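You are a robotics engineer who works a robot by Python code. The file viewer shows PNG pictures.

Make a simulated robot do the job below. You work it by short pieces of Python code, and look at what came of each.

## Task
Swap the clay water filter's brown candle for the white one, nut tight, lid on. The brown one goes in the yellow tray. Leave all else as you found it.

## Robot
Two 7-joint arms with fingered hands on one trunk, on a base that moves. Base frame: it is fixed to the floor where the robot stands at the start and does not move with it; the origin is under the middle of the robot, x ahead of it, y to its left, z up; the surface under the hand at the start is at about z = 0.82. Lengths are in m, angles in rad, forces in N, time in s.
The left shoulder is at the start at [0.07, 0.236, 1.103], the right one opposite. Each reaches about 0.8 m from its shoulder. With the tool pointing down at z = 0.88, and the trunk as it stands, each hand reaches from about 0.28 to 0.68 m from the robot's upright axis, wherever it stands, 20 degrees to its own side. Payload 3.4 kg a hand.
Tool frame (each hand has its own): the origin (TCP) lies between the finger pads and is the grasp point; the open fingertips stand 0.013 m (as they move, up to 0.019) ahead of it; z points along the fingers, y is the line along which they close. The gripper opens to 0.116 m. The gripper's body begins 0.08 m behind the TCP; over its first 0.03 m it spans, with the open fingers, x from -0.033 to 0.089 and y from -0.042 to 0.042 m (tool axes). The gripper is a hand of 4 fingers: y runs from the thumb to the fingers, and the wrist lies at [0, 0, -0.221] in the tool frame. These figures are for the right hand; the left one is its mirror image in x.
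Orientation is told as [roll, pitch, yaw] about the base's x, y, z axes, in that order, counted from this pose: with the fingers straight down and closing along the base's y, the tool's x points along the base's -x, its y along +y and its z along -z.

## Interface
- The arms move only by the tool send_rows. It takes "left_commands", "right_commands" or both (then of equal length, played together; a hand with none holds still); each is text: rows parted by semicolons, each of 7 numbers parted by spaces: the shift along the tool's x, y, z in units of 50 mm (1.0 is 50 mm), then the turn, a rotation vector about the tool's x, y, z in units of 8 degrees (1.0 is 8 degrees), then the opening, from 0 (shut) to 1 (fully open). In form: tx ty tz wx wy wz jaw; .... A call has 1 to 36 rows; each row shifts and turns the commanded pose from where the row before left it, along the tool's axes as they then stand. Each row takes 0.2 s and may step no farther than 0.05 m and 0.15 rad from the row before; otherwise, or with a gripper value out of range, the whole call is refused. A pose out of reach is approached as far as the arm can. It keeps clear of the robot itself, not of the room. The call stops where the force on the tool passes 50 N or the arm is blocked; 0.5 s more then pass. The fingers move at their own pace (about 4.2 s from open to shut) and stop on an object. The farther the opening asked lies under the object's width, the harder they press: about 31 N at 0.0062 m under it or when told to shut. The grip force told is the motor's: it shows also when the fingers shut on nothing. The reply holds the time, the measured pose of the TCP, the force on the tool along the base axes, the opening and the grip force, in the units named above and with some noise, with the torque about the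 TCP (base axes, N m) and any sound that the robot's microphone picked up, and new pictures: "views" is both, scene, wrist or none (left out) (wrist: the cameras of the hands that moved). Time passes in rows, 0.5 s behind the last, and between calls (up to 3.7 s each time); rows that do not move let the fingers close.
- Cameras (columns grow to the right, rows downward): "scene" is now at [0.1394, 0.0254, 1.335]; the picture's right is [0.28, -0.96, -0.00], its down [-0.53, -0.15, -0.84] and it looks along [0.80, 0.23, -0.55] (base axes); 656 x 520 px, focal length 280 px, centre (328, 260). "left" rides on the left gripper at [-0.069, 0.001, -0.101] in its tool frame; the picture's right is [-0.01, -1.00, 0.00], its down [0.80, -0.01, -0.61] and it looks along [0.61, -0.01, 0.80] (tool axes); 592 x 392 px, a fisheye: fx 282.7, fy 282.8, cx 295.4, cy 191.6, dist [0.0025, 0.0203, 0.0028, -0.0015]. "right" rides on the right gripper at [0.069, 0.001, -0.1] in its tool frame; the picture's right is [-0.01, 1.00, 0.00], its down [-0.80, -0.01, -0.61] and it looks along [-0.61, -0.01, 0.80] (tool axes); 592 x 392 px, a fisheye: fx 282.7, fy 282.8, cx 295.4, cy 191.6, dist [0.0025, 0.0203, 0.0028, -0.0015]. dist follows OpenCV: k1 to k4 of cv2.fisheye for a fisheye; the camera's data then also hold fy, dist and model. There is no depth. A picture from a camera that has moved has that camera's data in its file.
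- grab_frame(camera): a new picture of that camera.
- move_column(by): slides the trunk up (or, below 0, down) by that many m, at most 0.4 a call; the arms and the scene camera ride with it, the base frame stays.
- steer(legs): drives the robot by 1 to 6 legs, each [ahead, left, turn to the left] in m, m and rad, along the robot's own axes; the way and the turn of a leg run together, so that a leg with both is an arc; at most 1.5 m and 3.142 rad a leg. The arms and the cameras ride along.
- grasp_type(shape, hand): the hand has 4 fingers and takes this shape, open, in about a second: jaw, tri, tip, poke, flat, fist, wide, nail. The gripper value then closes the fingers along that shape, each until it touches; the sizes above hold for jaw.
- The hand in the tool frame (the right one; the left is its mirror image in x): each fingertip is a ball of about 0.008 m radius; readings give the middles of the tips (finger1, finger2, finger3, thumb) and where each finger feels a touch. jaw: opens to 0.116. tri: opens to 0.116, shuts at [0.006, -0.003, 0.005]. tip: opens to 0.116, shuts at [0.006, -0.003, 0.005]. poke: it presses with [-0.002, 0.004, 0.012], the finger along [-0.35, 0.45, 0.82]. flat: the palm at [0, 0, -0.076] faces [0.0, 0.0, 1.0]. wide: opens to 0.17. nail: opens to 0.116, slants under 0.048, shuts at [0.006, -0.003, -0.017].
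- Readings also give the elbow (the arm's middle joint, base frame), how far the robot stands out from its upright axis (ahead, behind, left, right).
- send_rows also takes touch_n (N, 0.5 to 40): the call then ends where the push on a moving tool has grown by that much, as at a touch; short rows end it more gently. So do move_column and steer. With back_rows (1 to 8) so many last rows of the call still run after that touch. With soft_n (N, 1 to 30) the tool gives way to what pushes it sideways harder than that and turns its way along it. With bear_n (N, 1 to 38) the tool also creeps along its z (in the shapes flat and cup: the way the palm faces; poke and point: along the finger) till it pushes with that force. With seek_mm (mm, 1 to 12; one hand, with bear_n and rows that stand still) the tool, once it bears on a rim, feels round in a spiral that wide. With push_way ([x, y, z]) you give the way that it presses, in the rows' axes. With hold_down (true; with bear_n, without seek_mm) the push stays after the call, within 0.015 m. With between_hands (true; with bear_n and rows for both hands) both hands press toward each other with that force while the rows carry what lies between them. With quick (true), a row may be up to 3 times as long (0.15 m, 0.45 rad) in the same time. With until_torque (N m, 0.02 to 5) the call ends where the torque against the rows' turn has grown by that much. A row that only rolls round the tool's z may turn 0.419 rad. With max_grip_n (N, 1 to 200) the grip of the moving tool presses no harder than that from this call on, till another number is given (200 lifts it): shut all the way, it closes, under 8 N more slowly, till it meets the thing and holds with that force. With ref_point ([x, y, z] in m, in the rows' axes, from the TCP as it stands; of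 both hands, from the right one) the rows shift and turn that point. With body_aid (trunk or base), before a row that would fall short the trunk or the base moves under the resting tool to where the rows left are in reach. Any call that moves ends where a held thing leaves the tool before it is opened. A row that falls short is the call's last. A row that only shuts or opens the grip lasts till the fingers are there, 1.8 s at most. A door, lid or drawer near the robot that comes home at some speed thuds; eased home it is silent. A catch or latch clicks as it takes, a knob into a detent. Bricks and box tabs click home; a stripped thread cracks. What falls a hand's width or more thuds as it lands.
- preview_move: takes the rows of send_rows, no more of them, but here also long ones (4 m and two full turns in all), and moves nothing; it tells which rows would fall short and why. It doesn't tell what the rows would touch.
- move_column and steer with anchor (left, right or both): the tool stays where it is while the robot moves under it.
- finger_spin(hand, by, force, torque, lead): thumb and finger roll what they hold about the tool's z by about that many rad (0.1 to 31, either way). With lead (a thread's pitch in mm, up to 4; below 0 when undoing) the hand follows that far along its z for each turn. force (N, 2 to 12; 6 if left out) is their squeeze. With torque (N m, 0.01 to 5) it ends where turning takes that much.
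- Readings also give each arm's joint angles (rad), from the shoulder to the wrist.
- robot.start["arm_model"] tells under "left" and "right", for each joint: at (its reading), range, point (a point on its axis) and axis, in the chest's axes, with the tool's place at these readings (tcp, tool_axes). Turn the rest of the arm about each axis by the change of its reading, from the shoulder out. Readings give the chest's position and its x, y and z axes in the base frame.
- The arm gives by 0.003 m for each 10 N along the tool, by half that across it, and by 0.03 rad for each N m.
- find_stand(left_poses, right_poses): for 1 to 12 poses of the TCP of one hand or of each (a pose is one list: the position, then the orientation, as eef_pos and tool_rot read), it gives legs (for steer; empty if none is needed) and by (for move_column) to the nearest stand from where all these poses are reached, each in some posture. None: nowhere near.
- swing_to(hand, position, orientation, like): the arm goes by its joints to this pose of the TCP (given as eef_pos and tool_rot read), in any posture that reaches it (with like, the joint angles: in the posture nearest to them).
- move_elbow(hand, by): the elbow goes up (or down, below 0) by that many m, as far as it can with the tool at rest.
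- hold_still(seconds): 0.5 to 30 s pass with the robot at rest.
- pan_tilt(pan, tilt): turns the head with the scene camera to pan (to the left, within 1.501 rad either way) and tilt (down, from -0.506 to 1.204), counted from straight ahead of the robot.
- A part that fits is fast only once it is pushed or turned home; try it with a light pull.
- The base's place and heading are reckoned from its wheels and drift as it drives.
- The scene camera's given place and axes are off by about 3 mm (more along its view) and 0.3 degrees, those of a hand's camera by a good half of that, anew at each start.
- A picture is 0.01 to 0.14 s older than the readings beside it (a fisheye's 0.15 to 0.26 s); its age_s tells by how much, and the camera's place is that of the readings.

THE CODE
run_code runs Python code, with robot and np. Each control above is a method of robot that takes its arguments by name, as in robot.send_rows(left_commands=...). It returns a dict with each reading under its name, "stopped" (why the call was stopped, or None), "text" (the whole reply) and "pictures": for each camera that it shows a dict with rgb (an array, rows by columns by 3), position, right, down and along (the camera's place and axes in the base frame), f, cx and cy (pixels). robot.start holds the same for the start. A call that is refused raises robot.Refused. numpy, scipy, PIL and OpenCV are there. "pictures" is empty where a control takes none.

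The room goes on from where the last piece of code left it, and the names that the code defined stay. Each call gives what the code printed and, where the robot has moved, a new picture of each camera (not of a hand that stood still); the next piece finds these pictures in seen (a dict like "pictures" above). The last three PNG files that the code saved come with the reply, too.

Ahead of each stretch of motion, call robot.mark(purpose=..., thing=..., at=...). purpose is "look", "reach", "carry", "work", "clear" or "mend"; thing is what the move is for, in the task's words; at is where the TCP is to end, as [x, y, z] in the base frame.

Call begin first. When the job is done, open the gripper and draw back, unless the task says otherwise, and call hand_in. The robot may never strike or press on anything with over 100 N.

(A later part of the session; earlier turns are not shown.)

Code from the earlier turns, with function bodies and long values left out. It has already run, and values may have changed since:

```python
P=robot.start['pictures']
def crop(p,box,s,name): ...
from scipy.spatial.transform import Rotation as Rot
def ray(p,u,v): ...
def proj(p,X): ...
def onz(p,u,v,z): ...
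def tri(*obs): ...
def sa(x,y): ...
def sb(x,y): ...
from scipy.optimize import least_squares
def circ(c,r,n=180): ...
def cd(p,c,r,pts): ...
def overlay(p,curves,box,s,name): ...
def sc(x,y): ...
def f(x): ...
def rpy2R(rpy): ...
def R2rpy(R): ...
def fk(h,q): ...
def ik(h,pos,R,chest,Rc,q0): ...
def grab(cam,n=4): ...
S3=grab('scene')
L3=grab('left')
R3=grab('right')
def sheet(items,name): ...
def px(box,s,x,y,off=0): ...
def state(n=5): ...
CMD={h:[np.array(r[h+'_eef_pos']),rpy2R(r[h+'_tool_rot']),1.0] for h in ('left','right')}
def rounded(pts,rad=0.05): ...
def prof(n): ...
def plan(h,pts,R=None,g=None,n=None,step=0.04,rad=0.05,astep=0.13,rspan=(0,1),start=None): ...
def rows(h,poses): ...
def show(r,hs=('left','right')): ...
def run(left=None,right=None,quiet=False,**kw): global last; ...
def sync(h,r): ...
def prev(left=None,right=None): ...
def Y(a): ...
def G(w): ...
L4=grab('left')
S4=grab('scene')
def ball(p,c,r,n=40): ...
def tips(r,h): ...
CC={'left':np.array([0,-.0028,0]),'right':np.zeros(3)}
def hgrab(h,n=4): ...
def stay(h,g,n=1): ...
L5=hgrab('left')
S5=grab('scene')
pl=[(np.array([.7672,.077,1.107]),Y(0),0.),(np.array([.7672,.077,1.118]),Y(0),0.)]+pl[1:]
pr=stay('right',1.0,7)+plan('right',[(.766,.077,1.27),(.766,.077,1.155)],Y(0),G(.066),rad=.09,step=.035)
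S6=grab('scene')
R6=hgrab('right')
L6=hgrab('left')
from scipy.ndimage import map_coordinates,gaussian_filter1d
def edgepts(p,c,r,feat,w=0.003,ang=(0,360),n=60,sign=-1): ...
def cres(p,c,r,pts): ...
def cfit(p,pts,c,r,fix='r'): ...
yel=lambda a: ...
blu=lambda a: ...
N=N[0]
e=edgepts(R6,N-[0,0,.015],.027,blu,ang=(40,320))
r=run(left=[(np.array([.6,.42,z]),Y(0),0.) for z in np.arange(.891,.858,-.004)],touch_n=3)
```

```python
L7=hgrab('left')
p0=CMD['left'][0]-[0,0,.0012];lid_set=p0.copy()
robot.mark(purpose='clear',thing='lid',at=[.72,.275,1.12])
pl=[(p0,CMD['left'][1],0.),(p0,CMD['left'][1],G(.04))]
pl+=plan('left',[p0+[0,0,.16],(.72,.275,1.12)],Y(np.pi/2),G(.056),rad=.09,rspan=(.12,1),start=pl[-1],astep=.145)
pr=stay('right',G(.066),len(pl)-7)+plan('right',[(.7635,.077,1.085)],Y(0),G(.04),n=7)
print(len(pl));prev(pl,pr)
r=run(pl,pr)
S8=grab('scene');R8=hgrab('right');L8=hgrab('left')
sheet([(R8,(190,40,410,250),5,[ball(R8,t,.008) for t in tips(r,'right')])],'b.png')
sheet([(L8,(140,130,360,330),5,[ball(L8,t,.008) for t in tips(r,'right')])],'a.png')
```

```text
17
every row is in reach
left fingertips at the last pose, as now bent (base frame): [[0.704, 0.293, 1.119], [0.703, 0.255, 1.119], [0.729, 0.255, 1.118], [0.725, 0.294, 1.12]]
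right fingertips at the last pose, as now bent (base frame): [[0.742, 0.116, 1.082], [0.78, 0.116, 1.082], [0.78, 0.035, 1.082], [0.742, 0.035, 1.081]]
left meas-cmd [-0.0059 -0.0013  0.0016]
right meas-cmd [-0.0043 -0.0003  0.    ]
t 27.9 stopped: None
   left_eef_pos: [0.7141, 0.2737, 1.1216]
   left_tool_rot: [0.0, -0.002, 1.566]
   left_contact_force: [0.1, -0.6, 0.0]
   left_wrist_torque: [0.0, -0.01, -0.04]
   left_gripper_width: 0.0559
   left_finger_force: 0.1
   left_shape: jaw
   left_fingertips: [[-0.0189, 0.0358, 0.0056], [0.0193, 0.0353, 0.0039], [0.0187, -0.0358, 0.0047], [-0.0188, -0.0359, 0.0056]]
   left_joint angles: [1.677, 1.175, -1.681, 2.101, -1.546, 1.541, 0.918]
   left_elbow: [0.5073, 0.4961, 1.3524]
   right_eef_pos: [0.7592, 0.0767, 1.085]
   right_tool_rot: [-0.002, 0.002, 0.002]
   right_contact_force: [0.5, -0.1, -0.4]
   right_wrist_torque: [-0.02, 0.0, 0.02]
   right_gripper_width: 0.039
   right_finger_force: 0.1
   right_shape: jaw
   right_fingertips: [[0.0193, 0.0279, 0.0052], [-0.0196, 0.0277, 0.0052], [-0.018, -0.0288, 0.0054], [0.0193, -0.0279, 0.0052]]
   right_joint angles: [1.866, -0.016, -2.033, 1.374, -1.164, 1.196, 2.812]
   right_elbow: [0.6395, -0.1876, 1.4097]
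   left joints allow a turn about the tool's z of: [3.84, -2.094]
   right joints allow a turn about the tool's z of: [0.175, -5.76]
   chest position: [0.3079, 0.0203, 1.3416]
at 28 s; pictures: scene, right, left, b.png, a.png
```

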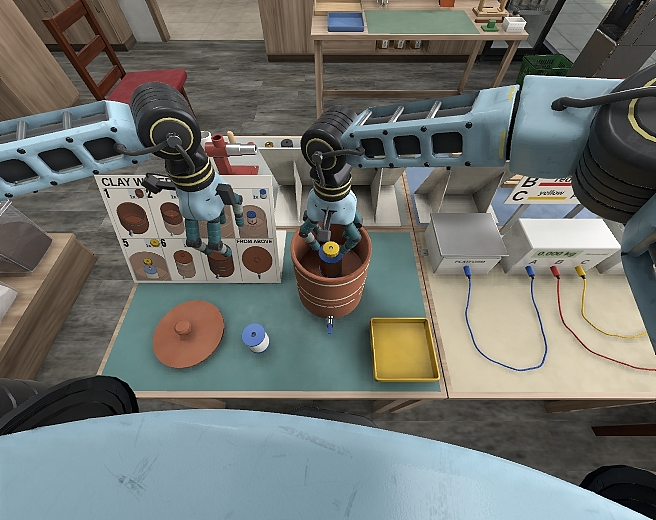

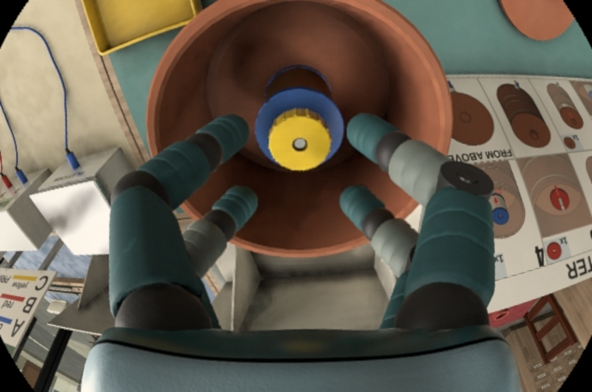

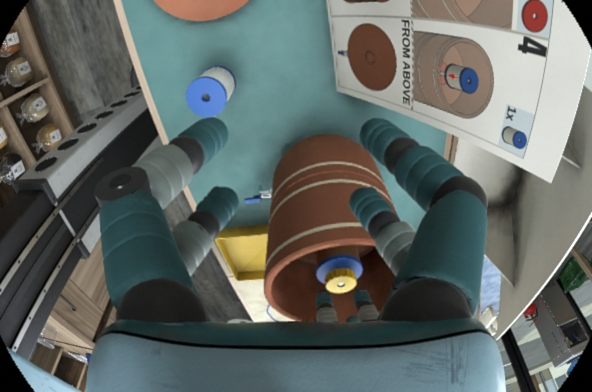

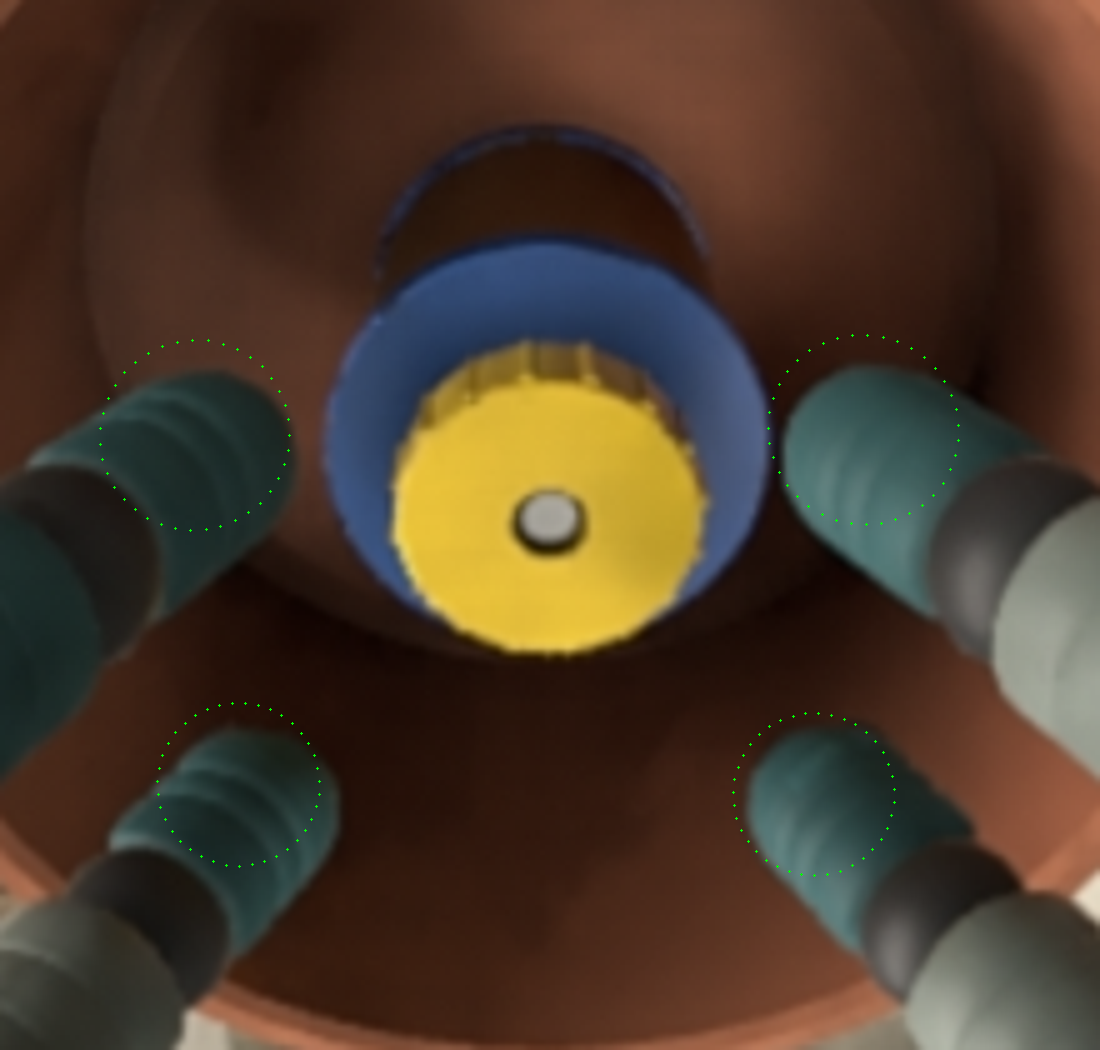

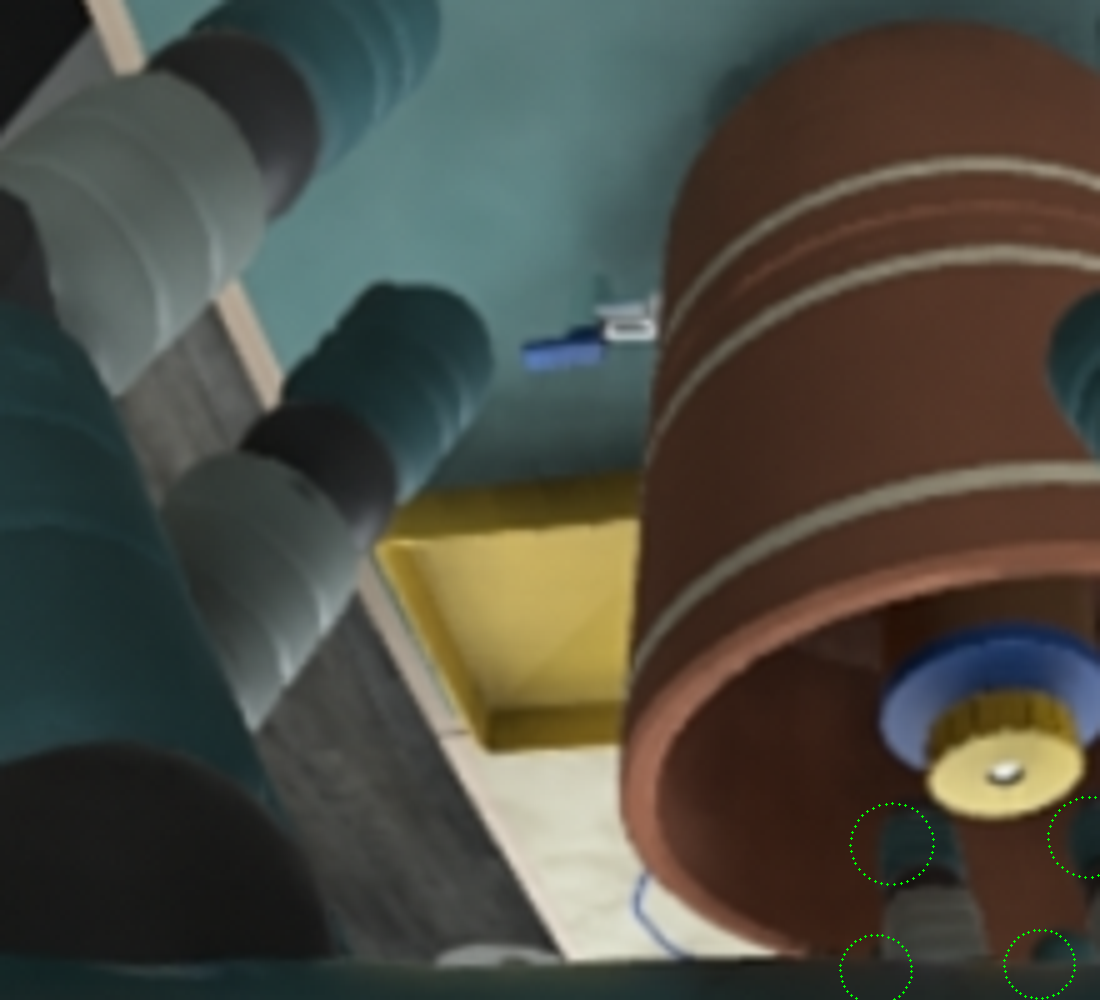

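```python
oR8=(R8,*px((190,40),5,549,522));oL8=(L8,*px((140,130),5,1005,773));oR6=(R6,*px((170,0),5,647,494));oS=(S6,*px((280,200),8,412,383))
print(tri(oR8,oL8),tri(oR8,oR6),tri(oL8,oS),tri(oR8,oL8,oR6,oS),sep='\n')
N=tri(oR8,oL8)[0]
print(R8['position'],seen['right']['position'])
print('nut',cfit(R8,edgepts(R8,N,.017,yel),N,.017,'z'))
e=edgepts(R8,N-[0,0,.015],.0265,blu,ang=(50,310))
for z in (N[2]-.012,N[2]-.015,N[2]-.018): print('candle',cfit(R8,e,[N[0],N[1],z],.027,'z'))
cur=[circ(N,.017,50),circ(N-[0,0,.014],.017,50),circ(N-[0,0,.014],.0265,60),circ([N[0],N[1],1.062],.077),circ([N[0],N[1],N[2]-.082],.0265,60)]
sheet([(R8,(230,50,370,190),5,cur),(L8,(260,220,410,320),6,cur)],'a.png')
sheet([(S8,(280,200,380,300),8,cur)],'b.png')
```

```text
(array([0.7679, 0.0786, 1.0456]), [0.0010112853356622463, 0.001011285335662277])
(array([0.763 , 0.0781, 1.0528]), [0.0005710014166356927, 0.0005710014166357065])
(array([0.7703, 0.0779, 1.047 ]), [0.0018812949815264072, 0.0018812949815263519])
(array([0.7679, 0.0781, 1.0468]), [0.001709341677117753, 0.001145565021397908, 0.0028339802589163457, 0.003979689682776458])
[0.6928 0.0771 1.1869] [0.6928 0.0781 1.1869]
nut (array([0.7669, 0.0787, 1.0456]), np.float64(0.01742374002995915), np.float64(0.0003967021986670571))
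candle (array([0.7644, 0.0787, 1.0336]), np.float64(0.02671438490214184), np.float64(0.00016315086787344144))
candle (array([0.7658, 0.0787, 1.0306]), np.float64(0.027237015338833964), np.float64(0.0001663513748969442))
candle (array([0.7672, 0.0788, 1.0276]), np.float64(0.027759640147192115), np.float64(0.0001695523131805868))
at 28 s; pictures: a.png, b.png
```

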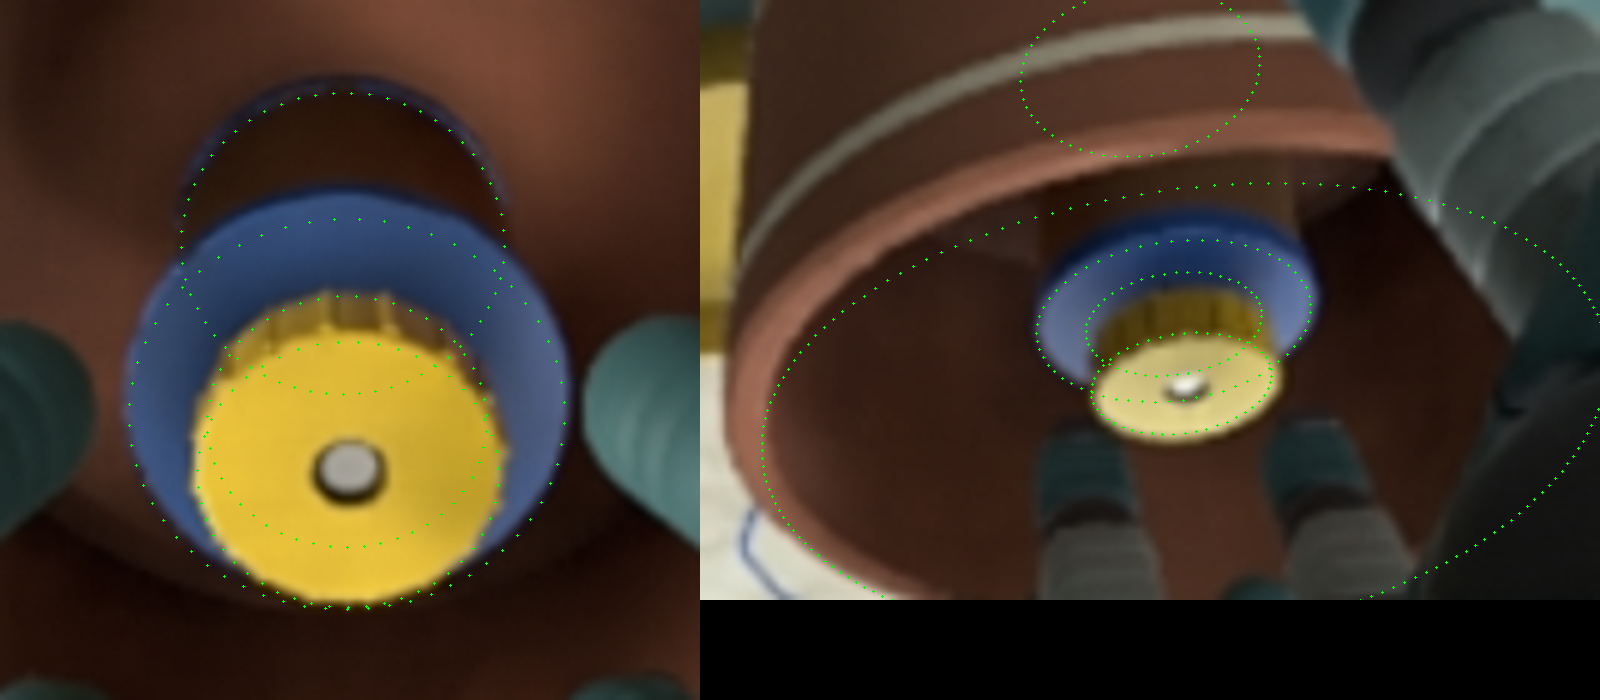

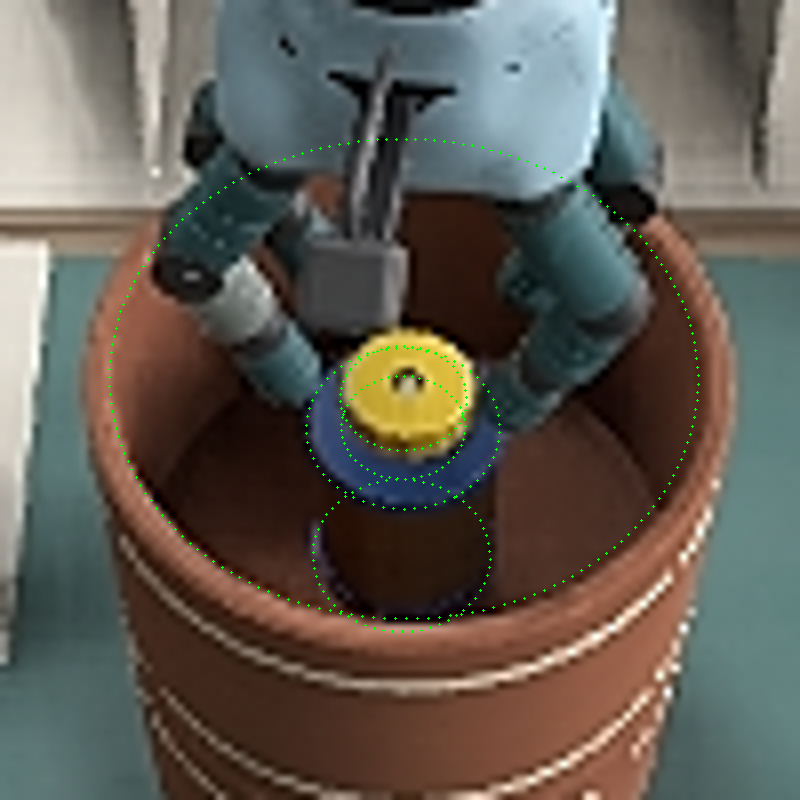

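```python
print(seen['left']['position'],r['left_eef_pos'],R6['position'])
# camera axes in tool frame, from poses where tool was at Y(0)
def CR(p): return np.stack([p['right'],p['down'],p['along']],1)
for p in (P['left'],L3,L4,L5,L6,L7): print((Y(0).T@CR(p)).T.ravel())
print((Y(np.pi/2).T@CR(L8)).T.ravel())
for p in (P['right'],R3,R6,R8): print((Y(0).T@CR(p)).T.ravel())
for p in (S3,S4,S5,S6,S8): print(p['position'],p['along'])
sheet([(L6,(480,85,592,210),5,[]),(L8,(180,60,245,125),8,[]),(L5,(245,130,345,220),5,[])],'a.png')
sheet([(L8,(320,0,570,200),3.2,[]),(R8,(430,0,592,240),3,[])],'b.png')
sheet([(S8,(200,170,300,290),7,[]),(R6,(400,0,592,250),3.5,[])],'c.png')
```

```text
[0.7142 0.3433 1.2243] [0.7141, 0.2737, 1.1216] [0.6956 0.0756 1.2556]
[-0.0117 -0.9999  0.0005  0.7943 -0.0096 -0.6074  0.6074 -0.0067  0.7943]
[-0.0127 -0.9999 -0.0004  0.7946 -0.0099 -0.6071  0.6071 -0.008   0.7946]
[-0.0114 -0.9999  0.0003  0.7937 -0.0093 -0.6082  0.6083 -0.0066  0.7937]
[-0.0115 -0.9999 -0.0002  0.7931 -0.009  -0.609   0.609  -0.0072  0.7931]
[-0.0126 -0.9999 -0.0019  0.7934 -0.0089 -0.6086  0.6085 -0.0092  0.7935]
[-0.0118 -0.9999 -0.0008  0.7916 -0.0089 -0.6111  0.611  -0.0077  0.7916]
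[-0.0039 -1.     -0.0017  0.7967 -0.0021 -0.6044  0.6044 -0.0038  0.7967]
[-0.0086  1.      0.0001 -0.7951 -0.0068 -0.6064 -0.6064 -0.0053  0.7951]
[-0.0076  1.      0.     -0.7969 -0.006  -0.604  -0.604  -0.0046  0.7969]
[-0.0071  1.      0.0011 -0.7957 -0.005  -0.6057 -0.6057 -0.0052  0.7957]
[-0.0062  1.      0.0008 -0.7955 -0.0044 -0.6059 -0.6059 -0.0044  0.7955]
[0.4279 0.0294 1.541 ] [ 0.5323  0.0817 -0.8426]
[0.4284 0.0285 1.5415] [ 0.532   0.0821 -0.8428]
[0.4294 0.0287 1.5414] [ 0.5314  0.0821 -0.8431]
[0.4275 0.0321 1.541 ] [ 0.5325  0.0802 -0.8426]
[0.4276 0.0309 1.54  ] [ 0.5324  0.0809 -0.8426]
at 28 s; pictures: a.png, b.png, c.png
```

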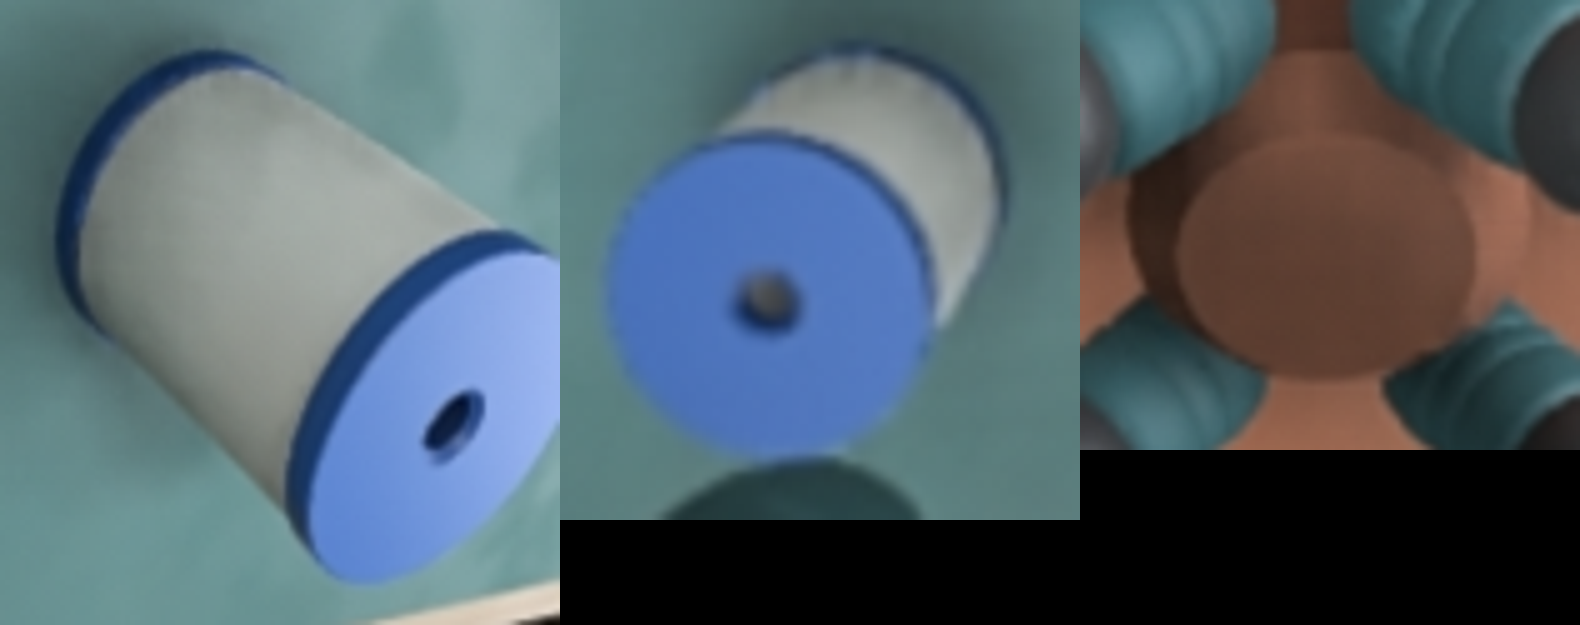

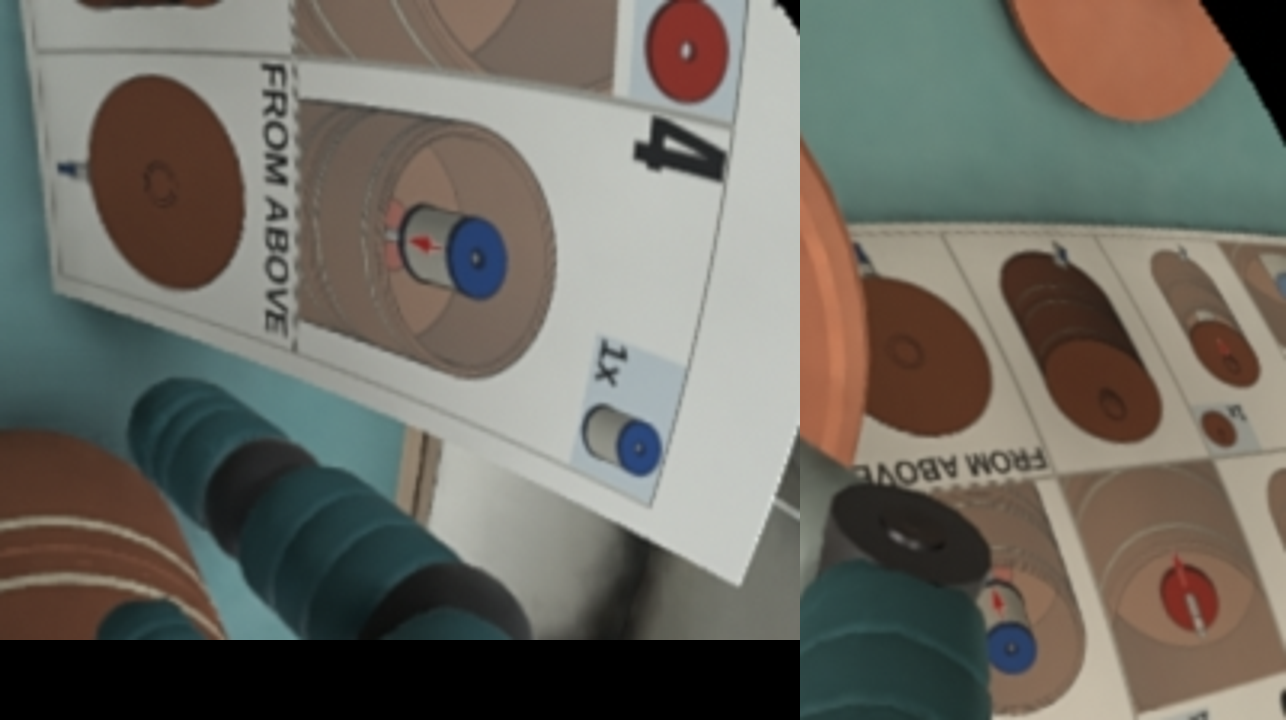

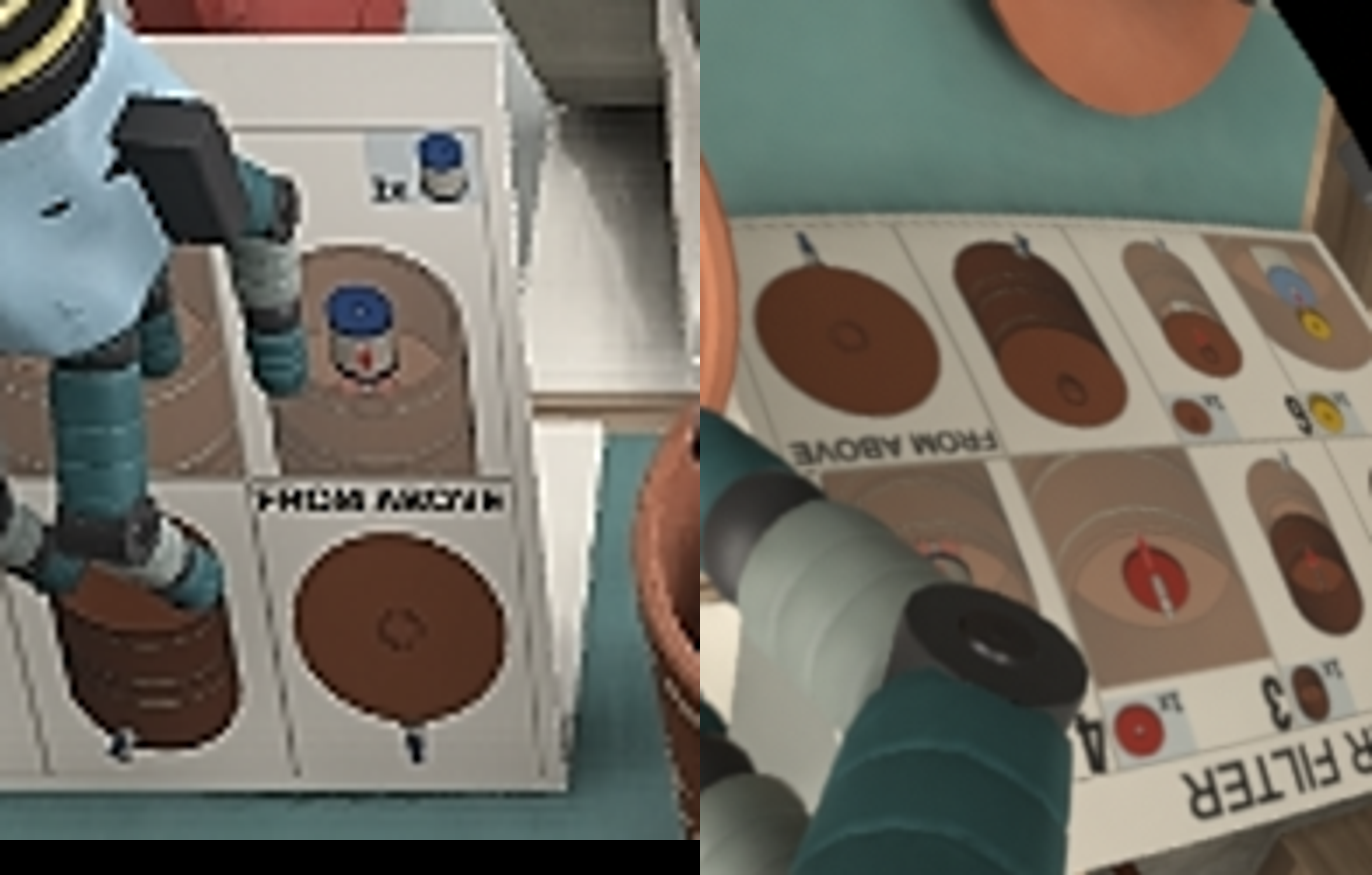

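```python
def raw(p,d): q=dict(p);q['position']=p['position']-np.array(d);return q
cl=Y(0)@CC['left']
V=dict(S3=('s',S3),S6=('s',S6),S8=('s',S8),L3=('l',L3),L4=('l',L4),L5=('l',raw(L5,cl)),L6=('l',raw(L6,cl)),L8=('l',raw(L8,Y(np.pi/2)@CC['left'])),R3=('r',R3),R6=('r',raw(R6,[0,-.001,0])),R8=('r',raw(R8,[0,-.001,0])))
OB={'knob':[('S3',px((310,215),12,248,187)),('R3',px((422,0),12,1255,118,960)),('L4',px((170,80),6,745,337))],
'white':[('S3',px((235,315),12,220,236)),('L3',px((255,50),12,690,286,480)),('L6',px((480,85),5,455,428)),('L8',px((180,60),8,767,301,560))],
'nut':[('R8',px((190,40),5,549,522)),('L8',px((260,220),6,1186,388,700)),('R6',px((170,0),5,647,494)),('S6',px((280,200),8,412,383)),('S8',px((280,200),8,408,383))],
'c1':[('L8',px((320,0),3.2,160,185)),('R8',px((430,0),3,905,351,800)),('S8',px((200,170),7,401,629)),('R6',px((400,0),3.5,848,338,700))],
'c2':[('L8',px((320,0),3.2,478,259)),('R8',px((430,0),3,1011,649,800)),('S8',px((200,170),7,360,310))],
'c3':[('L8',px((320,0),3.2,639,448)),('S8',px((200,170),7,440,152))],
'c4':[('L8',px((320,0),3.2,687,51)),('R6',px((400,0),3.5,1140,730,700))],
'c5':[('R8',px((430,0),3,1113,403,800)),('R6',px((400,0),3.5,1071,388,700))]}
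names=list(OB)
def corr(p,x):
    q=dict(p);C=CR(p);q['position']=p['position']+C@x[:3];C2=C@Rot.from_rotvec(x[3:6]).as_matrix()
    q['right'],q['down'],q['along']=C2.T;return q
X0=np.array([tri(*[(V[v][1],*uv) for v,uv in OB[n]])[0] for n in names])
def res(x,pr=False):
    cam={'s':x[:6],'l':x[6:12],'r':x[12:18]};X=x[18:].reshape(-1,3);out=[]
    for n,Xn in zip(names,X):
        for v,uv in OB[n]:
            e=proj(corr(V[v][1],cam[V[v][0]]),Xn)[0]-uv;out+=list(e/.4)
            if pr: print(n,v,e.round(2),Xn)
    out+=list(x[:18]/np.array([.003,.003,.005]+[.005]*3+([.002]*3+[.003]*3)*2))
    return np.array(out)
o=least_squares(res,np.r_[np.zeros(18),X0.ravel()]);res(o.x,True);print(o.x[:18].reshape(3,6),o.cost)
print(np.sqrt(np.diag(np.linalg.inv(o.jac.T@o.jac))).reshape(-1,3))
CAM={'scene':o.x[:6],'left':o.x[6:12],'right':o.x[12:18]}
```

```text
knob S3 [ 0.07 -0.15] [0.7656 0.0798 1.1098]
knob R3 [-0.18 -0.09] [0.7656 0.0798 1.1098]
knob L4 [-0.08  0.01] [0.7656 0.0798 1.1098]
white S3 [-0.01 -0.07] [0.6033 0.2381 0.8894]
white L3 [0.28 0.2 ] [0.6033 0.2381 0.8894]
white L6 [ 0.07 -0.06] [0.6033 0.2381 0.8894]
white L8 [-0.1  -0.23] [0.6033 0.2381 0.8894]
nut R8 [-0.51 -0.34] [0.7663 0.08   1.0487]
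nut L8 [-0.11  0.12] [0.7663 0.08   1.0487]
nut R6 [0.69 0.57] [0.7663 0.08   1.0487]
nut S6 [-0.16  0.22] [0.7663 0.08   1.0487]
nut S8 [-0.04 -0.09] [0.7663 0.08   1.0487]
c1 L8 [0.26 0.08] [0.8037 0.288  0.8917]
c1 R8 [-0.32 -0.1 ] [0.8037 0.288  0.8917]
c1 S8 [0.12 0.16] [0.8037 0.288  0.8917]
c1 R6 [ 0.54 -0.16] [0.8037 0.288  0.8917]
c2 L8 [0.11 0.05] [0.8683 0.2981 1.0037]
c2 R8 [ 0.01 -0.12] [0.8683 0.2981 1.0037]
c2 S8 [-0.04  0.05] [0.8683 0.2981 1.0037]
c3 L8 [-0.01 -0.  ] [0.9017 0.2677 1.0534]
c3 S8 [ 0.   -0.03] [0.9017 0.2677 1.0534]
c4 L8 [-0.2  -0.03] [0.8845 0.3662 1.0479]
c4 R6 [0.03 0.34] [0.8845 0.3662 1.0479]
c5 R8 [-0.08  0.09] [0.8004 0.3785 0.9311]
c5 R6 [ 0.08 -0.1 ] [0.8004 0.3785 0.9311]
[[-0.0018  0.0011  0.0014 -0.0036 -0.0019 -0.0014]
 [-0.     -0.0004 -0.0011 -0.0029  0.0034  0.0029]
 [-0.0002  0.0009  0.0008 -0.0013  0.0048  0.0022]] 11.441438133269987
[[0.002  0.0021 0.0024]
 [0.003  0.0031 0.0031]
 [0.0009 0.001  0.0012]
 [0.0017 0.0022 0.002 ]
 [0.0009 0.0011 0.0014]
 [0.0022 0.0024 0.002 ]
 [0.0006 0.0007 0.0017]
 [0.0006 0.0006 0.0015]
 [0.0008 0.0008 0.0016]
 [0.0008 0.0006 0.0019]
 [0.0011 0.0005 0.0017]
 [0.0019 0.0007 0.0021]
 [0.0014 0.0007 0.0018]
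 [0.0018 0.0048 0.0046]]
at 28 s; pictures: none, as the robot has not moved
```

```python
def cg(c,n=4): return corr(grab(c,n),CAM[c])
XP=dict(zip(names,o.x[18:].reshape(-1,3)));N=XP['nut'];W=XP['white']
L8c=corr(V['L8'][1],CAM['left']);R8c=corr(V['R8'][1],CAM['right']);L6c=corr(V['L6'][1],CAM['left']);L5c=corr(V['L5'][1],CAM['left']);S8c=corr(S8,CAM['scene'])
def ony(p,u,v,y):
    o_,d=ray(p,u,v); return o_+d*(y-o_[1])/d[1]
print([ony(L8c,*px((260,220),6,x,y,700),.05) for x,y in ((1083,465),(1313,460))])
print('R cam',R8c['position'],'L5 cam',L5c['position'],onz(L5c,294.1,181.1,1.110))
# tip ball centres in R8 (visual)
for x,y in ((203,465),(877,460),(257,808),(830,808)): print(onz(R8c,*px((190,40),5,x,y),1.081))
e=edgepts(R8c,N-[0,0,.015],.0265,blu,ang=(-125,-50),n=20);e2=edgepts(R8c,N-[0,0,.015],.0265,blu,ang=(50,125),n=20);e=np.vstack([e,e2])
for z in (1.030,1.033,1.036): print('candle',cfit(R8c,e,[N[0],N[1],z],.027,'z'))
print('white',cfit(L8c,edgepts(L8c,W,.027,blu,ang=(130,400)),W,.027,'z'))
cur=[circ(N,.017,50),circ(N-[0,0,.013],.017,50),circ(N-[0,0,.016],.027,60),circ([N[0],N[1],1.057],.078),circ([N[0],N[1],N[2]-.084],.027,60)]
sheet([(R8c,(230,50,370,190),5,cur),(L8c,(260,220,410,320),6,cur)],'a.png')
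cur=[circ(W,.027,50),circ(W,.005,20),circ(W-[0,0,.068],.027,50)]
sheet([(L6c,(480,85,592,210),6,cur),(L8c,(180,60,245,125),10,cur)],'b.png')
```

```text
[array([0.7497, 0.05  , 1.0465]), array([0.7965, 0.05  , 1.0477])]
R cam [0.694  0.0779 1.1868] L5 cam [0.8364 0.0786 1.2075] [0.7667 0.0779 1.11  ]
[0.7435 0.0509 1.081 ]
[0.7434 0.1072 1.081 ]
[0.7804 0.0513 1.081 ]
[0.7809 0.1075 1.081 ]
candle (array([0.7674, 0.0805, 1.03  ]), np.float64(0.027382338811948858), np.float64(0.00013296056726497376))
candle (array([0.7659, 0.0805, 1.033 ]), np.float64(0.026858332242884957), np.float64(0.00013041433953106158))
candle (array([0.7645, 0.0804, 1.036 ]), np.float64(0.026334324988514794), np.float64(0.00012786821863338446))
white (array([0.6034, 0.2376, 0.8894]), np.float64(0.027169326497708854), np.float64(0.00028499987514782213))
at 28 s; pictures: a.png, b.png
```

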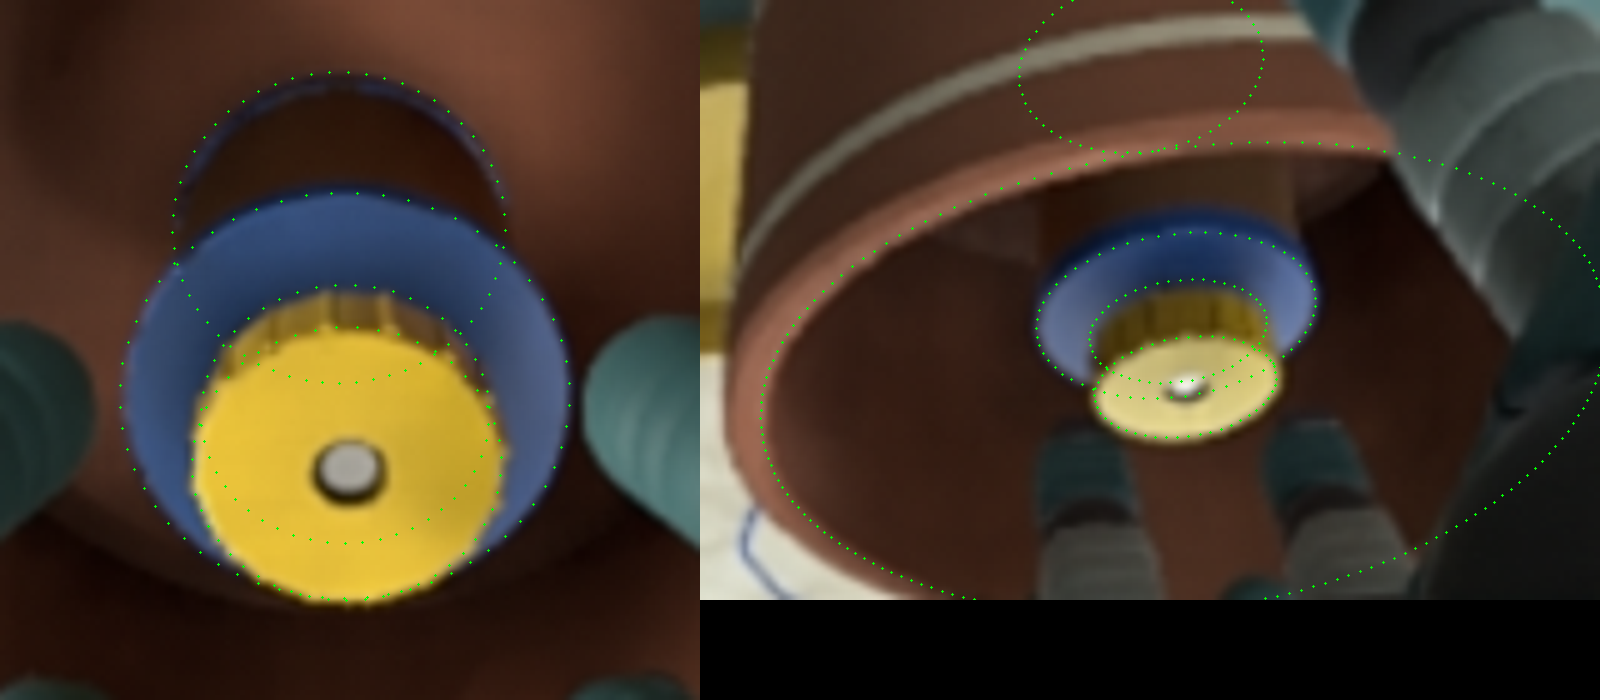

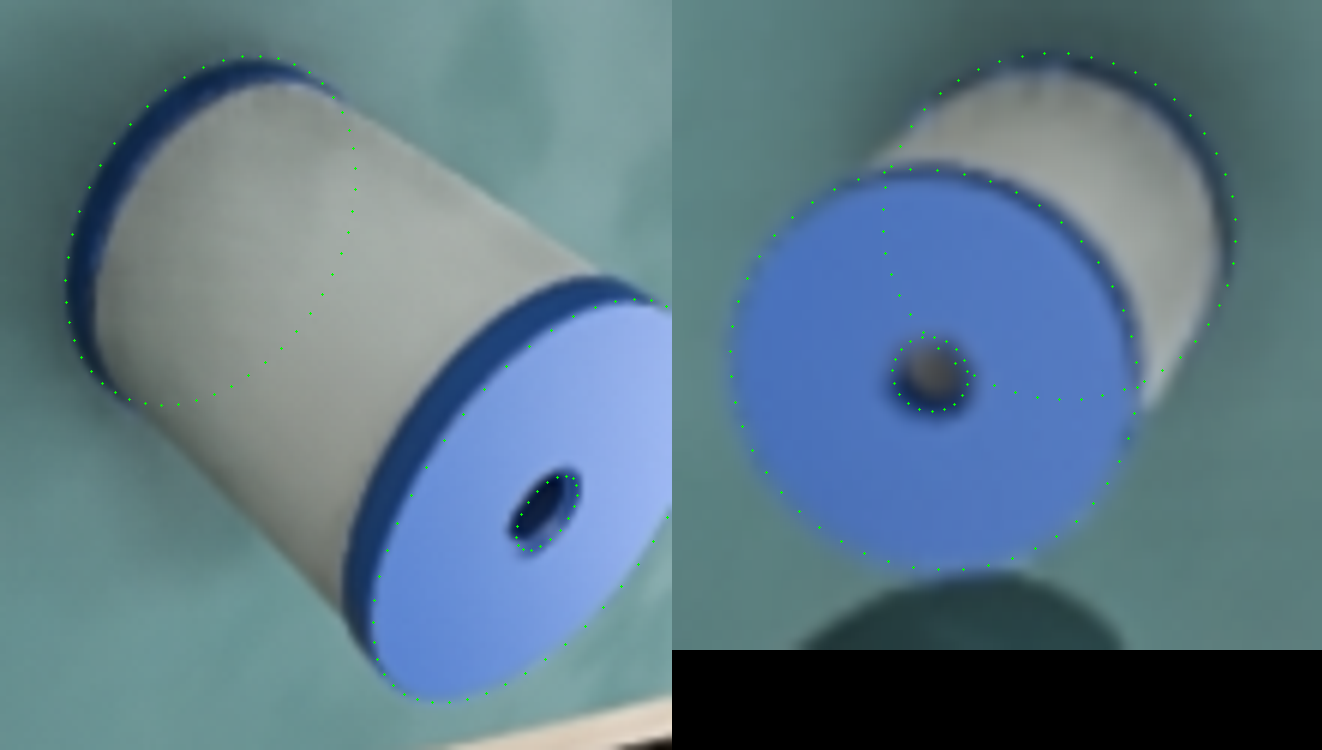

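```python
tgt=CMD['right'][0]+[.004,.001,-.0385]
robot.mark(purpose='reach',thing='nut',at=[.764,.078,1.047])
pr=plan('right',[tgt],g=G(.032),n=5);pr+=[(tgt,Y(0),0.)]
r=run(right=pr,max_grip_n=25)
R9=cg('right');L9=cg('left');S9=cg('scene');print(R9['position'])
sheet([(R9,(200,80,400,260),4,[circ(N,.017,50)]),(L9,(260,220,410,320),5,[circ(N,.017,50)])],'a.png')
```

```text
right meas-cmd [-0.0028 -0.0002  0.0005]
t 31.9 stopped: None
   right_eef_pos: [0.7647, 0.0778, 1.047]
   right_tool_rot: [-0.002, 0.002, 0.004]
   right_contact_force: [-0.6, 2.1, -2.0]
   right_wrist_torque: [0.01, -0.02, 0.08]
   right_gripper_width: 0.0073
   right_finger_force: 25.3
   right_shape: jaw
   right_fingertips: [[0.019, 0.0067, 0.0024], [-0.0196, 0.0145, 0.0034], [-0.0194, -0.0132, 0.0034], [0.02, -0.0043, 0.002]]
   right_touch: [[0.0157, 0.004, 0.0037], [-0.016, 0.0099, 0.0033], [-0.015, -0.0103, 0.0027], -]
   right_joint angles: [1.791, -0.042, -2.08, 1.332, -1.204, 1.138, 2.805]
   right_elbow: [0.6417, -0.1808, 1.3903]
   right joints allow a turn about the tool's z of: [0.175, -5.76]
   chest position: [0.3085, 0.0216, 1.3413]
[0.6965 0.0786 1.1471]
at 32 s; pictures: scene, right, a.png
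```

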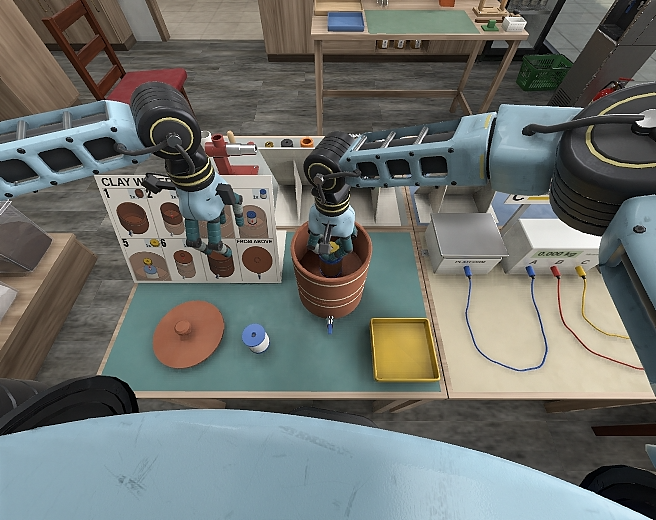

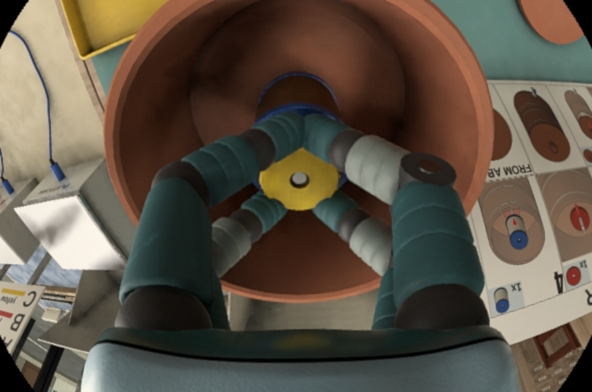

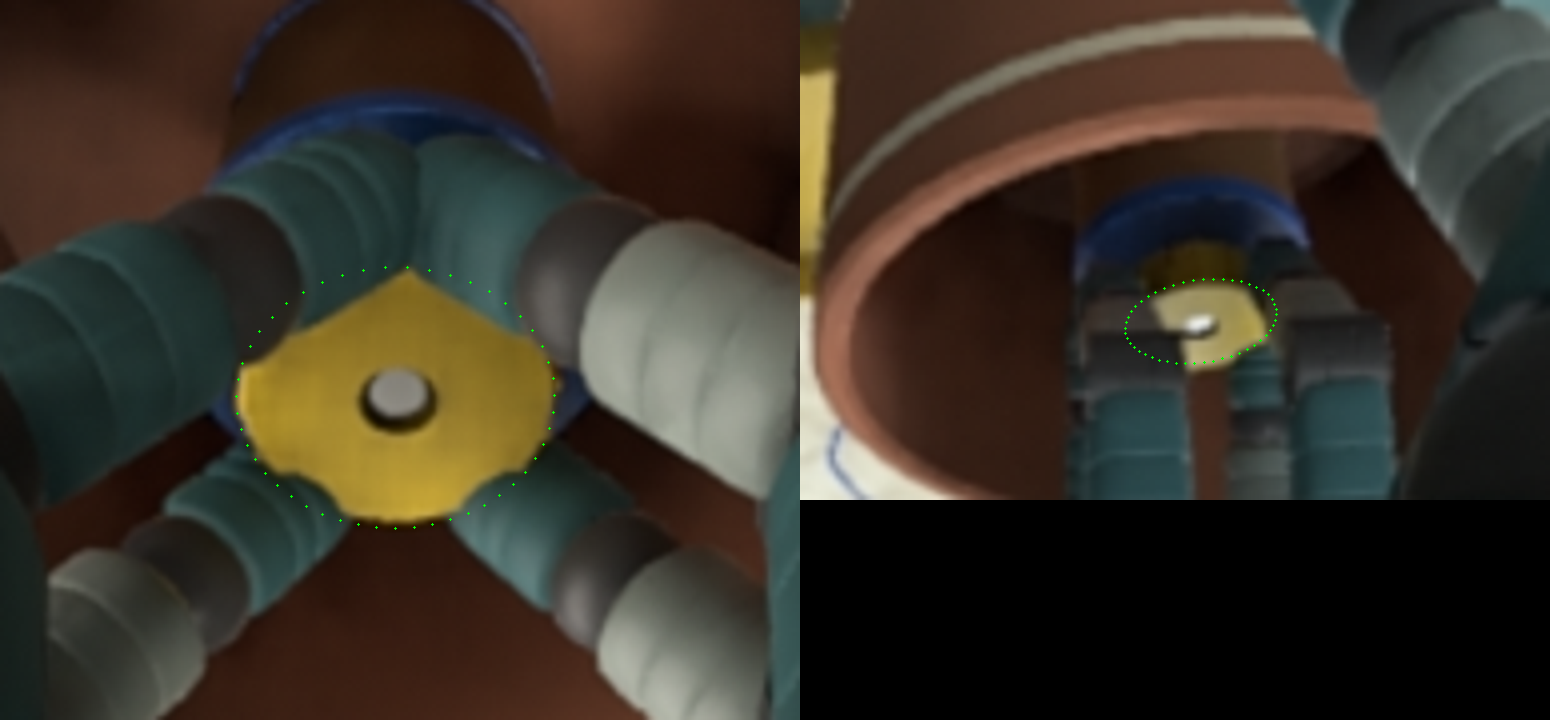

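```python
nutref=np.array([-.0016,0,0])
def turn(h,ang,ref,per=0.14,dz=0.,g=0.):
    p,R,_=CMD[h];c=p+R@ref;n=int(np.ceil(abs(ang)/per));out=[]
    for k in range(1,n+1):
        Rk=Rot.from_euler('z',ang*k/n).as_matrix()@R;out.append((c+[0,0,dz*k/n]-Rk@ref,Rk,g))
    return out
nut_cmd0=CMD['right'][0].copy();nut_meas0=np.array(r['right_eef_pos'])
robot.mark(purpose='work',thing='nut',at=[.764,.078,1.05])
r=run(right=turn('right',0.42,nutref,per=.09),until_torque=0.8)
R10=cg('right');L10=cg('left');print(R10['position'])
sheet([(R10,(200,80,400,260),4,[circ(N,.017,50)]),(L10,(260,220,410,320),5,[circ(N,.017,50)])],'a.png')
```

```text
right meas-cmd [-0.0025 -0.0015  0.0007]
t 33.4 stopped: None
   right_eef_pos: [0.7651, 0.0758, 1.0472]
   right_tool_rot: [-0.003, 0.006, 0.415]
   right_contact_force: [-2.7, 1.4, -3.5]
   right_wrist_torque: [0.01, 0.0, -0.01]
   right_gripper_width: 0.0069
   right_finger_force: 24.8
   right_shape: jaw
   right_fingertips: [[0.019, 0.0067, 0.0024], [-0.0196, 0.0124, 0.0029], [-0.0194, -0.0132, 0.0034], [0.02, -0.0043, 0.002]]
   right_touch: [[0.0167, 0.0046, 0.0027], [-0.0151, 0.0097, 0.0028], [-0.0149, -0.0108, 0.0029], [0.0171, -0.0004, 0.002]]
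   right_joint angles: [1.765, -0.031, -2.047, 1.325, -1.243, 1.169, 2.4]
   right_elbow: [0.6451, -0.1837, 1.3807]
   right joints allow a turn about the tool's z of: [0.698, -5.411]
   chest position: [0.308, 0.0212, 1.3413]
[0.7024 0.0508 1.1483]
at 33 s; pictures: scene, right, a.png
```

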